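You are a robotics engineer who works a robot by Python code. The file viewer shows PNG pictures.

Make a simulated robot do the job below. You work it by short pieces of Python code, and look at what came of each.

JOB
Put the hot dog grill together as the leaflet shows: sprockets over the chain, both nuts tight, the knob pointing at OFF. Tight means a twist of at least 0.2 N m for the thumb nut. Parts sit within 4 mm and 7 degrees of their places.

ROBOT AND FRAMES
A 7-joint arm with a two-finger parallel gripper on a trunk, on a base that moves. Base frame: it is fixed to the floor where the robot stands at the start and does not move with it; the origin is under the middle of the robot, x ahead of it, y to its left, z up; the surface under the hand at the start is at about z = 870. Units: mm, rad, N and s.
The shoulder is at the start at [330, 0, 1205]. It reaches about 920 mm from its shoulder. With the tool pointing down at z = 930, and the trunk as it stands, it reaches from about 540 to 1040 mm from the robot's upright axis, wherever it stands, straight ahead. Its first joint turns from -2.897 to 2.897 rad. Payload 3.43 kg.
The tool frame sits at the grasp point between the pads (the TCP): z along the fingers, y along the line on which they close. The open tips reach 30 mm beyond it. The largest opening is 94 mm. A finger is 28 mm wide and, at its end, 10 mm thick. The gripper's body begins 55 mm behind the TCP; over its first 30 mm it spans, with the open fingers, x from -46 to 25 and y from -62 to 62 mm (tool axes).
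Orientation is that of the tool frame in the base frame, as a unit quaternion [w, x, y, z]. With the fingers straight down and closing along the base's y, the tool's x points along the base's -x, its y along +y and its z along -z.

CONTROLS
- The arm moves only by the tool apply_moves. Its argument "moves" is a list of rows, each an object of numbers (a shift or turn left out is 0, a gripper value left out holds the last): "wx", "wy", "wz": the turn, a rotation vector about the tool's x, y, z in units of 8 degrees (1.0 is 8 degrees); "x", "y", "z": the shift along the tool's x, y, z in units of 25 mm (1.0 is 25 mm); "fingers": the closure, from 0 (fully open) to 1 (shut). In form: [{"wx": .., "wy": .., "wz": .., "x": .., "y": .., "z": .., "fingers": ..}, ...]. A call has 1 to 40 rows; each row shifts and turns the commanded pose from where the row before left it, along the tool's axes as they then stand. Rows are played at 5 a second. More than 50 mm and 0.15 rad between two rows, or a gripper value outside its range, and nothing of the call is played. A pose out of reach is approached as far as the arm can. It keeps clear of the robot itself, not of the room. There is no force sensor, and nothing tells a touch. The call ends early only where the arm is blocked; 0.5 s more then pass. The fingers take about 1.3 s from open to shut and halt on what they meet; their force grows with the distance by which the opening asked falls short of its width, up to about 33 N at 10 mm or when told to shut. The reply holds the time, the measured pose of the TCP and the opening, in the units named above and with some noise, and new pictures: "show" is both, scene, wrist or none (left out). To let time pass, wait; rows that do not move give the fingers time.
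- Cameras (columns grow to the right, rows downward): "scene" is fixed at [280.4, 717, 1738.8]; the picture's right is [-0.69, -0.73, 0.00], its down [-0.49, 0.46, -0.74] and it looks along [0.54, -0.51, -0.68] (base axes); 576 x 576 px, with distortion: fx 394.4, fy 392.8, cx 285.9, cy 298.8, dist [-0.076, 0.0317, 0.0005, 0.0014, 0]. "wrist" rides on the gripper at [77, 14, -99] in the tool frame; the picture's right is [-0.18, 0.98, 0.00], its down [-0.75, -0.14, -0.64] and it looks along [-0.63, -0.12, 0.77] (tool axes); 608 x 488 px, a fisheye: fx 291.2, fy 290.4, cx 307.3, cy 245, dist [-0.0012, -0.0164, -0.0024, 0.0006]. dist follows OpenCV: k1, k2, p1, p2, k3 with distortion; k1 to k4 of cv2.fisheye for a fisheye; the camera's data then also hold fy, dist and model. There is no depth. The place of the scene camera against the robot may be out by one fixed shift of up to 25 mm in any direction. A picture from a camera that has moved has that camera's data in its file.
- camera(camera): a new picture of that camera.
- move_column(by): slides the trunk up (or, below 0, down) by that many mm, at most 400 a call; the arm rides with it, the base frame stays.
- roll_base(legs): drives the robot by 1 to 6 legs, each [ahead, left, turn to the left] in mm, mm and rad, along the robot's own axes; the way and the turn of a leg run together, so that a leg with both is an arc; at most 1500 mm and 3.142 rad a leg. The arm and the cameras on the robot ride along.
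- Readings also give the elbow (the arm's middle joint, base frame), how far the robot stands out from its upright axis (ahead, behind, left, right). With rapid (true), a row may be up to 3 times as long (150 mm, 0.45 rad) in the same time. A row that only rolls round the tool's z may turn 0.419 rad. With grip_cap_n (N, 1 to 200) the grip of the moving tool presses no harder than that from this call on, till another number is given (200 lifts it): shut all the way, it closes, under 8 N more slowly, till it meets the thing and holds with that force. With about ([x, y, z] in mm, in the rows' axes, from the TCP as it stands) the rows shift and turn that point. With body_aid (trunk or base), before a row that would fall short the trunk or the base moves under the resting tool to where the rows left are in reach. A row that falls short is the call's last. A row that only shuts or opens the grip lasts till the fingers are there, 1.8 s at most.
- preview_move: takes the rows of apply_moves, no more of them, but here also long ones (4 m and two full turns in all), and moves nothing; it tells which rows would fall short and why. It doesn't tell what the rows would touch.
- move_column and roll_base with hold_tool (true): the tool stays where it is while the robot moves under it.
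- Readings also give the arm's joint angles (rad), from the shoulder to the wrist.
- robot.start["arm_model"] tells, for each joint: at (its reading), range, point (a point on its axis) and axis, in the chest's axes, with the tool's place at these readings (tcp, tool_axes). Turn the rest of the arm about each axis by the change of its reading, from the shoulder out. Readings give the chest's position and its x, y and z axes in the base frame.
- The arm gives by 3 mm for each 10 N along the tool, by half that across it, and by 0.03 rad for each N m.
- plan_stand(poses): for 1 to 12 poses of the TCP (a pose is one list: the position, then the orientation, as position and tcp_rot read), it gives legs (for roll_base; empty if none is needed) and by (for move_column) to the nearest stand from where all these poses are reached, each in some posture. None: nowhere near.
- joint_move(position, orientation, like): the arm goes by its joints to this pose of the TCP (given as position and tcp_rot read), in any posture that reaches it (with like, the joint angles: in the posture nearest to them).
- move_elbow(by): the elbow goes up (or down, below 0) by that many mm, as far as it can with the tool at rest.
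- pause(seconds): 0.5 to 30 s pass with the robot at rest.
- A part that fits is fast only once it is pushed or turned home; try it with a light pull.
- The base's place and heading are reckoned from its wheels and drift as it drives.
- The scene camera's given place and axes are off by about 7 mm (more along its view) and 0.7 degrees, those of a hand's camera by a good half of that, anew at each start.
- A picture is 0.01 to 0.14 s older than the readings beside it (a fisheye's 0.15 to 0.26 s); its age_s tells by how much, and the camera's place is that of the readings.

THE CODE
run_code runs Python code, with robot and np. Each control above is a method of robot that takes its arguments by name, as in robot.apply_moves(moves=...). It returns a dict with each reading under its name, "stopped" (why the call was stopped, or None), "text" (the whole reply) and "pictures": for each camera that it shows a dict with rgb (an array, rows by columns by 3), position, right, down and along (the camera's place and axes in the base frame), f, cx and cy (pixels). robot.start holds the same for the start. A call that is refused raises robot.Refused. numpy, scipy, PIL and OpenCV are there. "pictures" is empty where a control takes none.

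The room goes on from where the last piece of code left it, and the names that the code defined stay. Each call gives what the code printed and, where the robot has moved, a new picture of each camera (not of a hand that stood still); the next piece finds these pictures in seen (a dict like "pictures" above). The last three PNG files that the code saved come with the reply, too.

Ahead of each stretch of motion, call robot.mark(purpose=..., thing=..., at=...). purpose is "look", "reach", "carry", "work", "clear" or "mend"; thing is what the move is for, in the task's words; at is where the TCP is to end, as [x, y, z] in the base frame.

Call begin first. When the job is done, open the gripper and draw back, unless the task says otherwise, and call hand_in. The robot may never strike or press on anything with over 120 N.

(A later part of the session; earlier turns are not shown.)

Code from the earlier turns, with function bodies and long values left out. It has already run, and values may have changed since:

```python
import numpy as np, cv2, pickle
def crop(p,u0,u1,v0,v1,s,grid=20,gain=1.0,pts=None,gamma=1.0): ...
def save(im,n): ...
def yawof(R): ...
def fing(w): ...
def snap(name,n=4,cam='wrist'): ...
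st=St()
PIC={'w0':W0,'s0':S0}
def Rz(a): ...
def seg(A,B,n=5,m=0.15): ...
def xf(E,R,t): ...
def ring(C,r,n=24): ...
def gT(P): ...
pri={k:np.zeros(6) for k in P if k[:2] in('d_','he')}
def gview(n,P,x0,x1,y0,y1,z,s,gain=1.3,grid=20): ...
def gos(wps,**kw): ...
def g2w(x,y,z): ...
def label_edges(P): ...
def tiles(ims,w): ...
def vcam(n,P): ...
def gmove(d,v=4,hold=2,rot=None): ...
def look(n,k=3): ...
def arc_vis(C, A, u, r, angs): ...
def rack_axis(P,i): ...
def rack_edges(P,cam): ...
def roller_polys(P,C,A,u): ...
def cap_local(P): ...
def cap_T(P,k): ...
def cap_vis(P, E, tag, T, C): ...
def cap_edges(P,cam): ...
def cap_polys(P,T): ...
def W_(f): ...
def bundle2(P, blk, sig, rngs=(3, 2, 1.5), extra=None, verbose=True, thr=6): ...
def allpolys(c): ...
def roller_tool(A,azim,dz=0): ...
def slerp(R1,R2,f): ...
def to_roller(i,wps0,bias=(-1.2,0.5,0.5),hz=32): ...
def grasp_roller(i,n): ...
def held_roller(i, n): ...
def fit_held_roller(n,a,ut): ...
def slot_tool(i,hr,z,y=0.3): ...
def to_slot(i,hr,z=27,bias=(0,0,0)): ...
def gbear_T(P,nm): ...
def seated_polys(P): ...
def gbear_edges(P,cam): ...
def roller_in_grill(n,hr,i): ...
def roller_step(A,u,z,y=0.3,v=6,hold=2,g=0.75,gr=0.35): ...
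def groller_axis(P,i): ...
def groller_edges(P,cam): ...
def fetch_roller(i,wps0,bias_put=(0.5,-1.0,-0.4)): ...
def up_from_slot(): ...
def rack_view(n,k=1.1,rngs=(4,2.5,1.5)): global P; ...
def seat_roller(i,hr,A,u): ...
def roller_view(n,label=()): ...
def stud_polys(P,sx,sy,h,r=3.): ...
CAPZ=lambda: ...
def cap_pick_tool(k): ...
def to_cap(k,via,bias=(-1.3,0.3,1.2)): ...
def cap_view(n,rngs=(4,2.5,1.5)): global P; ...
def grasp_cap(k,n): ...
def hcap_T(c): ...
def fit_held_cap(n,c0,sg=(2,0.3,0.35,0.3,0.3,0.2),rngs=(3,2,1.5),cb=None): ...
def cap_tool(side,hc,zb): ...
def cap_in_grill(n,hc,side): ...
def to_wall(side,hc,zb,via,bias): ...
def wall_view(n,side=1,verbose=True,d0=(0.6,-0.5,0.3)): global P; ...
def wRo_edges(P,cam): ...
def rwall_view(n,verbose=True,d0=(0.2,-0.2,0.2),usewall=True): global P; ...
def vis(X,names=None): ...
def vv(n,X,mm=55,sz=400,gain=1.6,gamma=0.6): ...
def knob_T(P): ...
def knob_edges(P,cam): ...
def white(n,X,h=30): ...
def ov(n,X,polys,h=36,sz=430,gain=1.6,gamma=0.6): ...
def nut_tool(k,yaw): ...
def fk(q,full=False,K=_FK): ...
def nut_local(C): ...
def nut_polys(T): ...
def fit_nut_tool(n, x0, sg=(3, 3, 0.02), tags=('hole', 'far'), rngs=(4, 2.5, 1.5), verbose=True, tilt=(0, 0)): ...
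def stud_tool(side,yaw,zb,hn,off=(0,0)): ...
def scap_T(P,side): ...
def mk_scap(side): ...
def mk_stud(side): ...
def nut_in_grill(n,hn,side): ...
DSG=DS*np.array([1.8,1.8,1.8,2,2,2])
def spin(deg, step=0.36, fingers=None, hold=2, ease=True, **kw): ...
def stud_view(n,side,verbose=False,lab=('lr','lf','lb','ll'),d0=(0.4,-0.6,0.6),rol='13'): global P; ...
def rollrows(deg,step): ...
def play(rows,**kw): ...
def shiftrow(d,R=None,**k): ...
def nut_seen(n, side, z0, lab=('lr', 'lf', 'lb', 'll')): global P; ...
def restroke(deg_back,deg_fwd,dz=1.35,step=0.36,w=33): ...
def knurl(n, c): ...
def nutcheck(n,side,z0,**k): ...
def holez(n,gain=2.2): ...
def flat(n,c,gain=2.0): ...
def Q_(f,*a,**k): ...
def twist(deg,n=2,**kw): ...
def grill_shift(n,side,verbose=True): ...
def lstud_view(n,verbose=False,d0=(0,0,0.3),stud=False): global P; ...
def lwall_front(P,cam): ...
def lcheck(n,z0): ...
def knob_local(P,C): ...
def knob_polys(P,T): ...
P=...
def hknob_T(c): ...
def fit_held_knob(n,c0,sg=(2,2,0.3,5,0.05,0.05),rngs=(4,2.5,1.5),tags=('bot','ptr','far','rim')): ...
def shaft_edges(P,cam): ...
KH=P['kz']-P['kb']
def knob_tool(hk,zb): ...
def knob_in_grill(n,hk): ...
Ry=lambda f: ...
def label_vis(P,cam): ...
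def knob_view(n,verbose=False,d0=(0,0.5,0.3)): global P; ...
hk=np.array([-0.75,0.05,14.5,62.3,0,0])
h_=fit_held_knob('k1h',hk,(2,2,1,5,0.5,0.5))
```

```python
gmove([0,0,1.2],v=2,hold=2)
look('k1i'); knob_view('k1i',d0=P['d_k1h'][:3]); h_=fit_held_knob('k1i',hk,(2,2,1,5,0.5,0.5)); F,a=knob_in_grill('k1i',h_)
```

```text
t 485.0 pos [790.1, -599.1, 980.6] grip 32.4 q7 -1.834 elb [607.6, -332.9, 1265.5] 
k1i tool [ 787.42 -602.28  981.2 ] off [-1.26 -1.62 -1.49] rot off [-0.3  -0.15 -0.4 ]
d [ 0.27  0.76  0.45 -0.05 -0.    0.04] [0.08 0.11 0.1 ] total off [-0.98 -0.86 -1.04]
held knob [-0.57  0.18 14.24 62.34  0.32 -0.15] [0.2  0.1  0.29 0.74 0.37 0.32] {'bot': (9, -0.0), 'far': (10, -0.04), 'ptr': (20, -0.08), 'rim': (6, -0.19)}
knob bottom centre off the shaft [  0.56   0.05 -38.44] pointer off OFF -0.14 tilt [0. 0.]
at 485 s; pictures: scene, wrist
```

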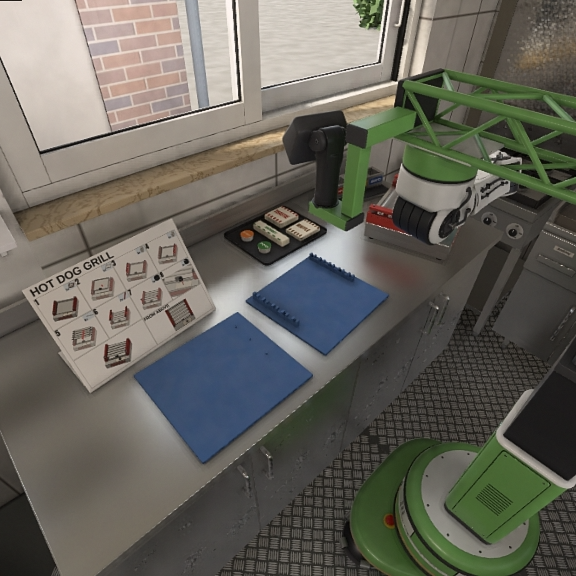

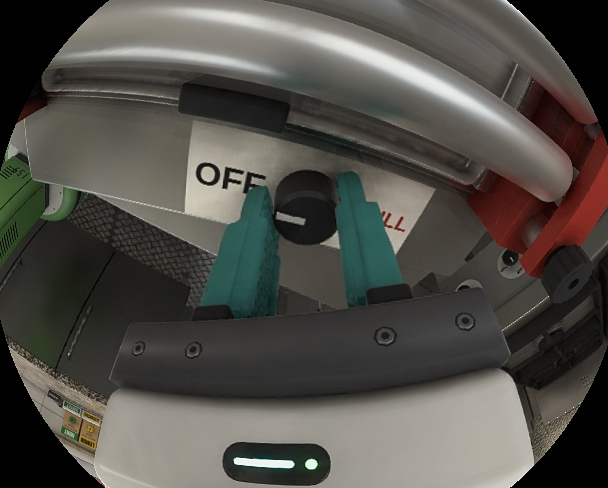

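```python
p0=st.p.copy(); end=p0+[-6,40,170]
robot.mark(purpose='clear',thing='knob',at=end.round().tolist())
play([dict(fingers=fing(46))])
gos([(p0+[0,0,30],st.R,None,20),(p0+[-1,8,80],st.R,0.25),(end,st.R,0.0)],hold=3)
look('fin'); snap('finS',3,'scene')
n='fin'; pri['d_'+n]=np.array([0,0.8,0.4,0,0,0]); P['d_'+n]=pri['d_'+n].copy()
P,sd=bundle2(P,[(W_(label_edges),n,['lr','lb','ll','lf'],0.4,None),(groller_edges,n,['1body','2body'],1.2,None)],{'d_'+n:DSG},(3,2,1.5)); print(P['d_'+n])
c=vcam(n,P); Pt,Rt=c['tool']
# knob as seen now
T=(Rz(P['g'][3]+90),g2w(*P['sf'],-38.5+KH)); th=Rt.T@(T[1]-Pt); a0=(P['g'][3]+90-(180+yawof(Rt))+180)%360-180
hf=fit_held_knob(n,np.r_[th,a0,0,0],(2,2,0.3,8,0.05,0.05),rngs=(2,1.5),tags=('bot','ptr','far','side')); knob_in_grill(n,hf)
save(crop(PIC[n],0,608,0,330,2.2,None,1.25),'a.png')
save(gview(n,P,-200,-20,-180,180,-17.5,3.6,1.2,None),'b.png')
save(crop(PIC['finS'],330,500,150,290,7,None,1.3),'c.png')
```

```text
t 485.8 pos [789.8, -598.3, 985.4] grip 46.1 q7 -1.831 elb [605.6, -339.3, 1267.4] 
t 487.9 pos [782.9, -558.9, 1156.5] grip 93.7 q7 -1.656 elb [551.7, -326.4, 1377.4] 
fin tool [ 781.   -561.64 1156.28] off [-1.67 -0.98  3.59] rot off [-0.13  0.17 -0.35]
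<lambda> fin 48 med 0.11 {}
groller_edges fin 66 med 0.39 {}
[ 0.16  0.52  0.18 -0.02  0.02  0.05]
held knob [-23.84  33.68 189.16  63.18   0.    -0.  ] [0.15 0.1  0.29 1.   0.05 0.05] {'bot': (11, -0.04), 'far': (11, -0.08), 'ptr': (20, -0.03), 'side': (10, 0.04)}
knob bottom centre off the shaft [  0.3   -0.06 -38.46] pointer off OFF 0.76 tilt [0. 0.]
at 488 s; pictures: scene, wrist, a.png, b.png, c.png
```

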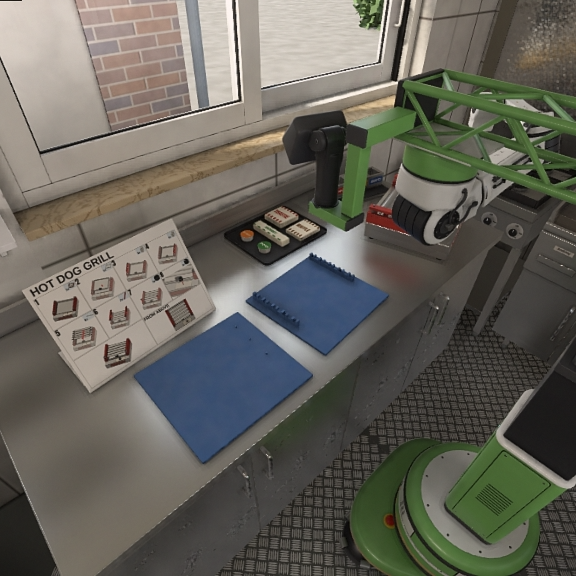

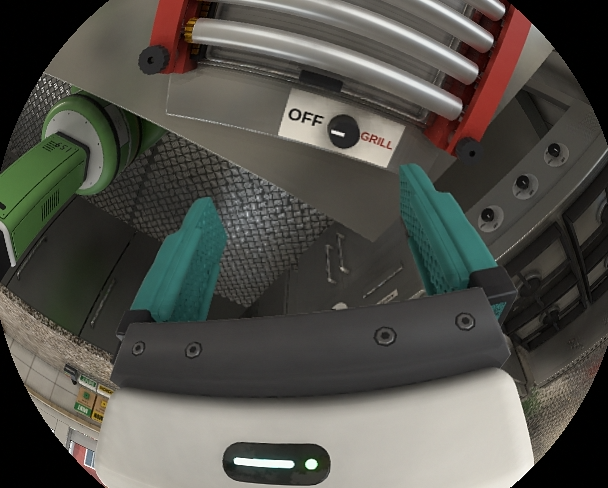

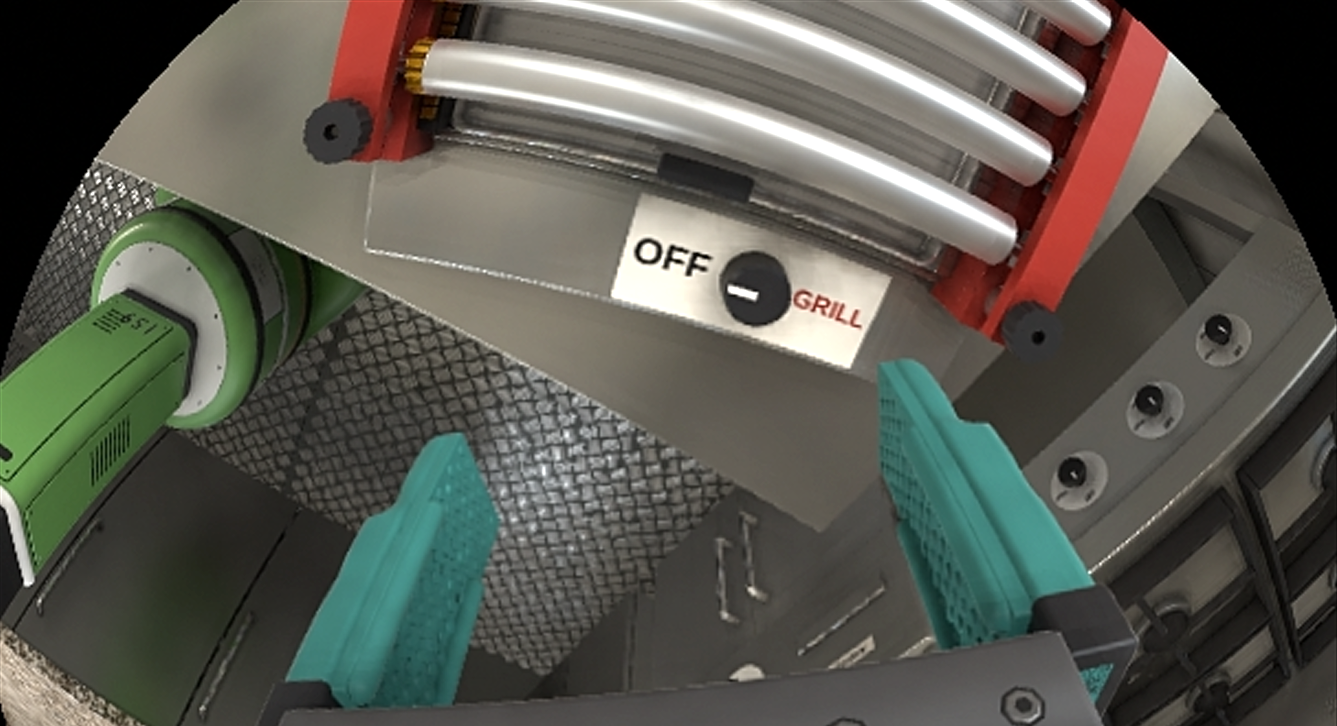

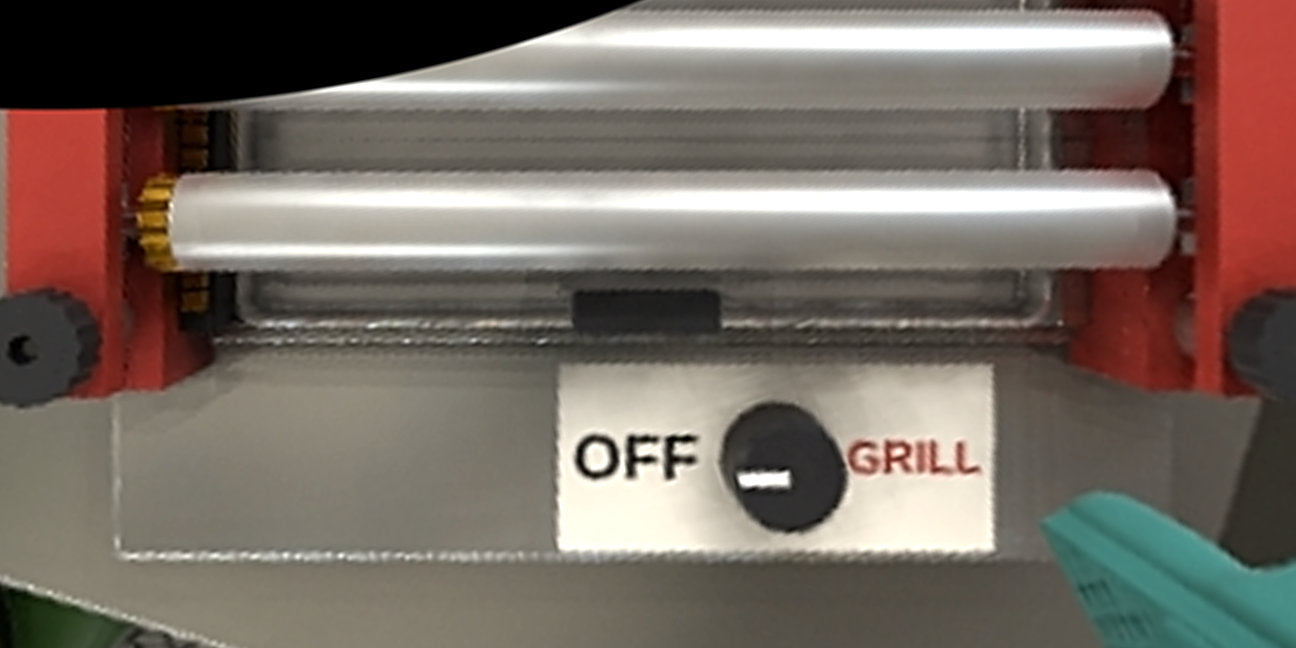

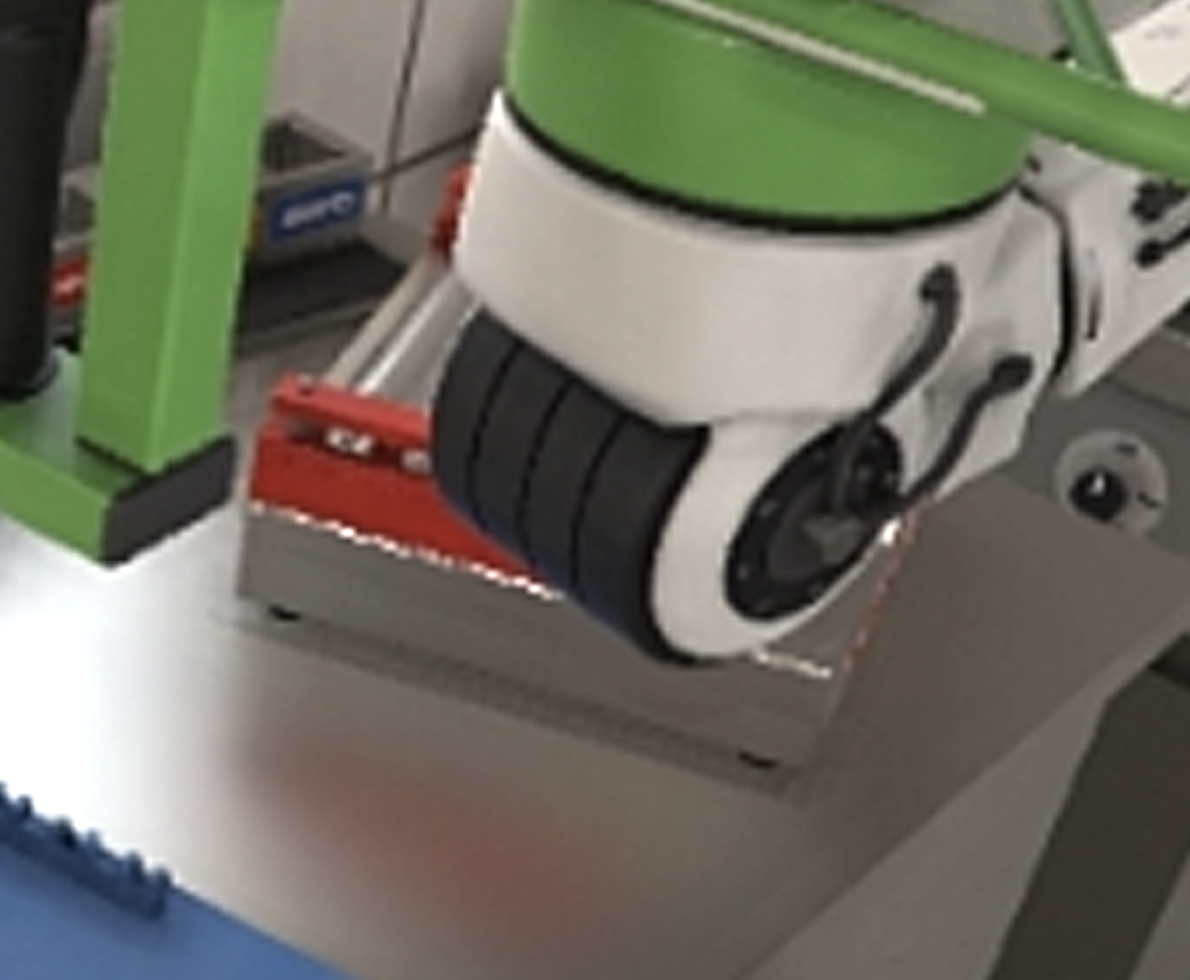

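```python
def npol(side,zb): 
    R,t=gT(P); return [xf(ring([-108,side*P['hy'],z],r_),R,t) for z,r_ in((zb+16,13),(zb+6,13),(zb+16,3.3))]
ims=[ov(n,g2w(-108,s*144,30),npol(s,22.1)+cap_polys(P,scap_T(P,s))[:1],h,430,1.5,0.7) for n,s,h in(('k1c',-1,38),('fin',-1,26),('fin',1,26))]
ims+=[ov(n,g2w(-108,s*144,30),[],h,430,1.5,0.7) for n,s,h in(('k1c',-1,38),('fin',-1,26),('fin',1,26))]
save(tiles(ims,3),'a.png')
for n,s in(('k1c',-1),('k1e',-1),('fin',-1),('fin',1)): print(n,s,end=' '); nut_seen(n,s,22.2)
```

```text
k1c -1 nut bottom [ 0.14 -0.08 23.  ] [0.07 0.15 0.09] in tool [ -6.02 114.92 -19.84]
k1e -1 nut bottom [ 0.19 -0.06 23.02] [0.07 0.15 0.07] in tool [ -8.81 113.23 -37.65]
fin -1 nut bottom [ 0.05 -0.02 23.23] [0.1  0.15 0.26] in tool [-32.38 146.67 132.58]
fin 1 nut bottom [-0.01 -0.01 22.66] [0.08 0.14 0.3 ] in tool [ 100.85 -108.56  132.7 ]
at 488 s; pictures: a.png
```

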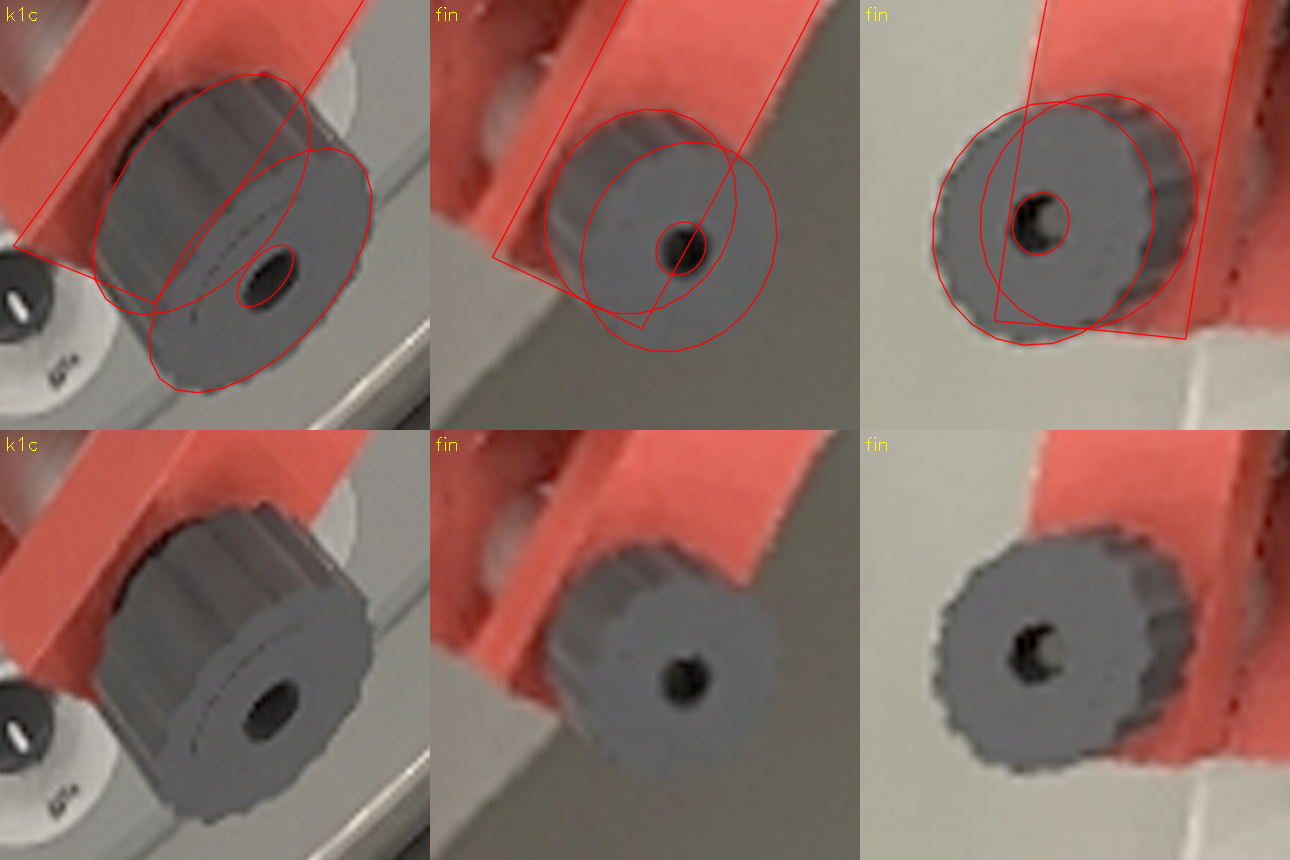

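```python
def rcap_front(P,cam):
    T=scap_T(P,-1); a,b=P['ca'],P['cb']
    E=[seg([-120,b,0],[-60,b,0],12,0),seg([-92,-b,0],[-50,-b,0],10,0),seg([-a,b-1,0],[-a,b-9,0],4,0),seg([-120,b,-P['ct']],[-60,b,-P['ct']],12,0)]
    return xf(np.vstack(E),*T),np.array(['near']*12+['far']*10+['end']*4+['low']*12)
P['nR']=np.array([0,0,38.7]); P['hubr']=8.5; P['hubz']=22.4
def rnut(P,cam):
    R,t=gT(P); T=(R,R@np.array([-108+P['nR'][0],-P['hy']+P['nR'][1],P['nR'][2]])+t); C=(cam['position']-T[1])@R
    E0,tag=nut_local(C); e=arc_vis(C,np.array([0,0,P['hubz']-P['nR'][2]]),np.array([0,0,1.]),P['hubr'],np.linspace(-35,35,7))
    return xf(np.vstack([E0,e]),*T),np.r_[tag,['hub']*7]
V=['k1c','k1d','k1e','k1i','fin']
old=dict(pri); pri['kR']=np.array([0,-0.3,0.1,22.3])
Q,sd=bundle2(P,[(rcap_front,n,['near','far','end'],0.4,None) for n in V]+[(rnut,n,['hole'],0.3,None) for n in V]+[(rnut,n,['far','bot'],0.9,None) for n in V[:4]],{'kR':np.array([0.5,0.6,0.6,1.5]),'nR':np.array([0.6,0.6,2]),'nr':0.3,'nh':0.2},(2.5,1.5),verbose=False,thr=3)
pri.update(old); print('cap',Q['kR'],sd['kR'],'nut top',Q['nR'],sd['nR'],'diff',Q['nR'][2]-Q['kR'][3],Q['nr'])
R_,t_=gT(P)
def pl(Q): return [xf(ring([-108+Q['nR'][0],-P['hy']+Q['nR'][1],z],r_),R_,t_) for z,r_ in((Q['nR'][2],13),(Q['kR'][3],9))]+cap_polys(Q,scap_T(Q,-1))[:1]
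save(tiles([ov(n,g2w(-108,-144,28),p_,36,620,1.6,0.7) for p_ in(pl(Q),[]) for n in('k1d','k1i')],2),'a.png')
```

```text
cap [ 0.55 -1.45  1.01 22.34] [0.08 0.18 0.4  0.12] nut top [ 0.16 -0.06 38.95] [0.05 0.15 0.08] diff 16.60585762336713 12.570836579573639
at 488 s; pictures: a.png
```

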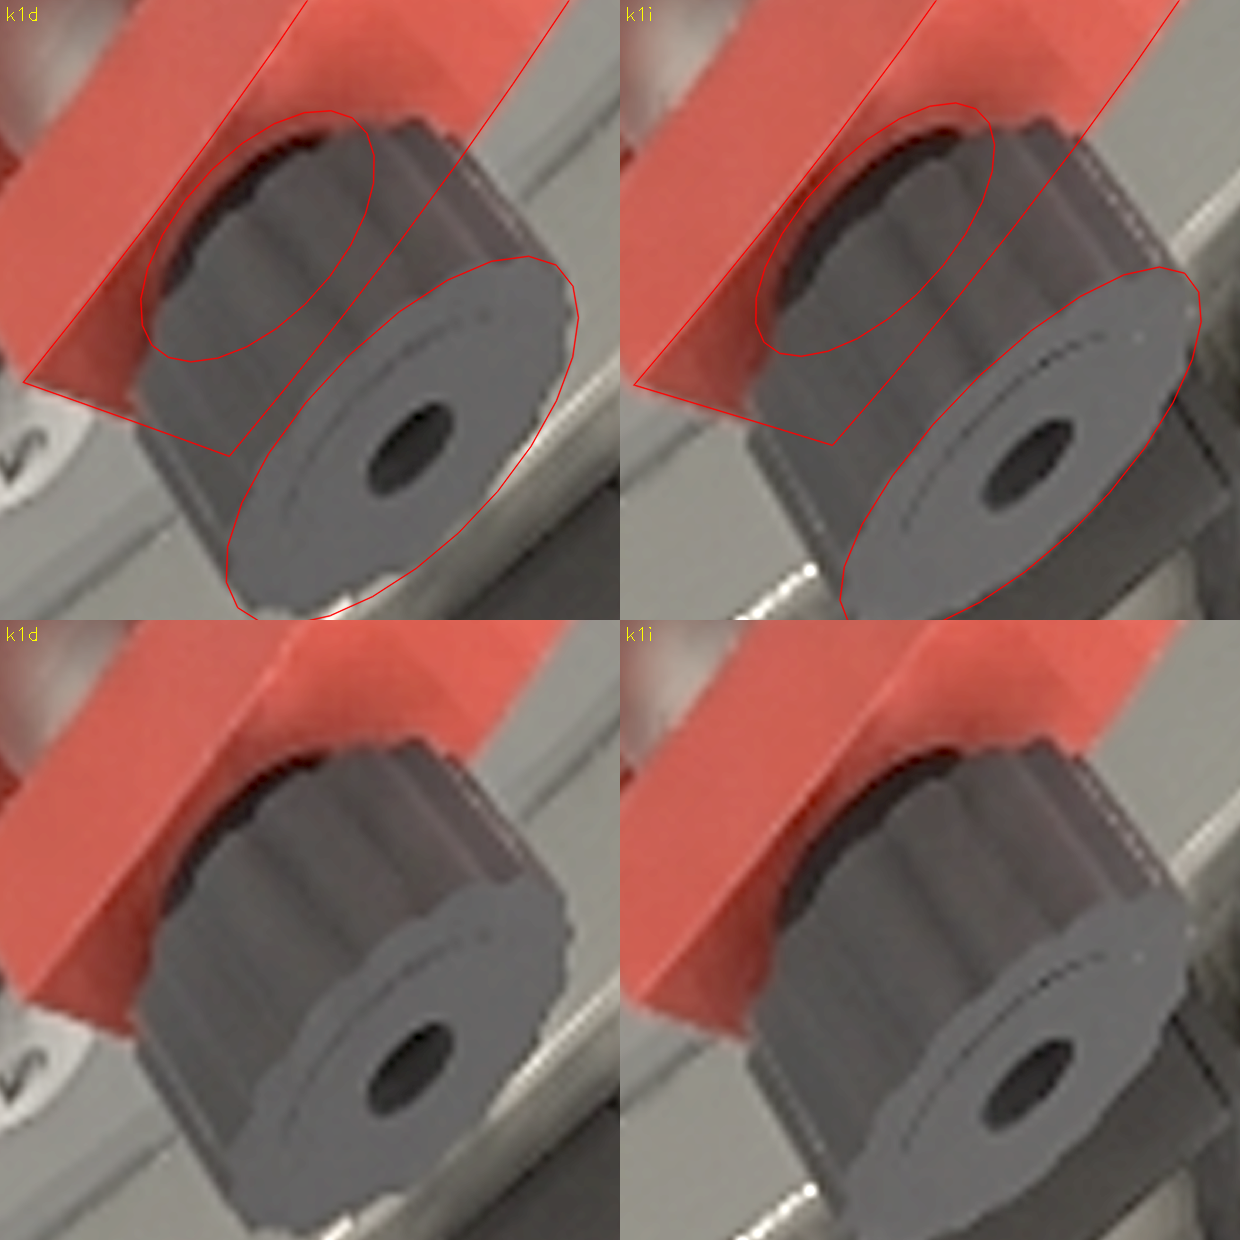

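Request:
hand_in()

```text
Handed in.
```

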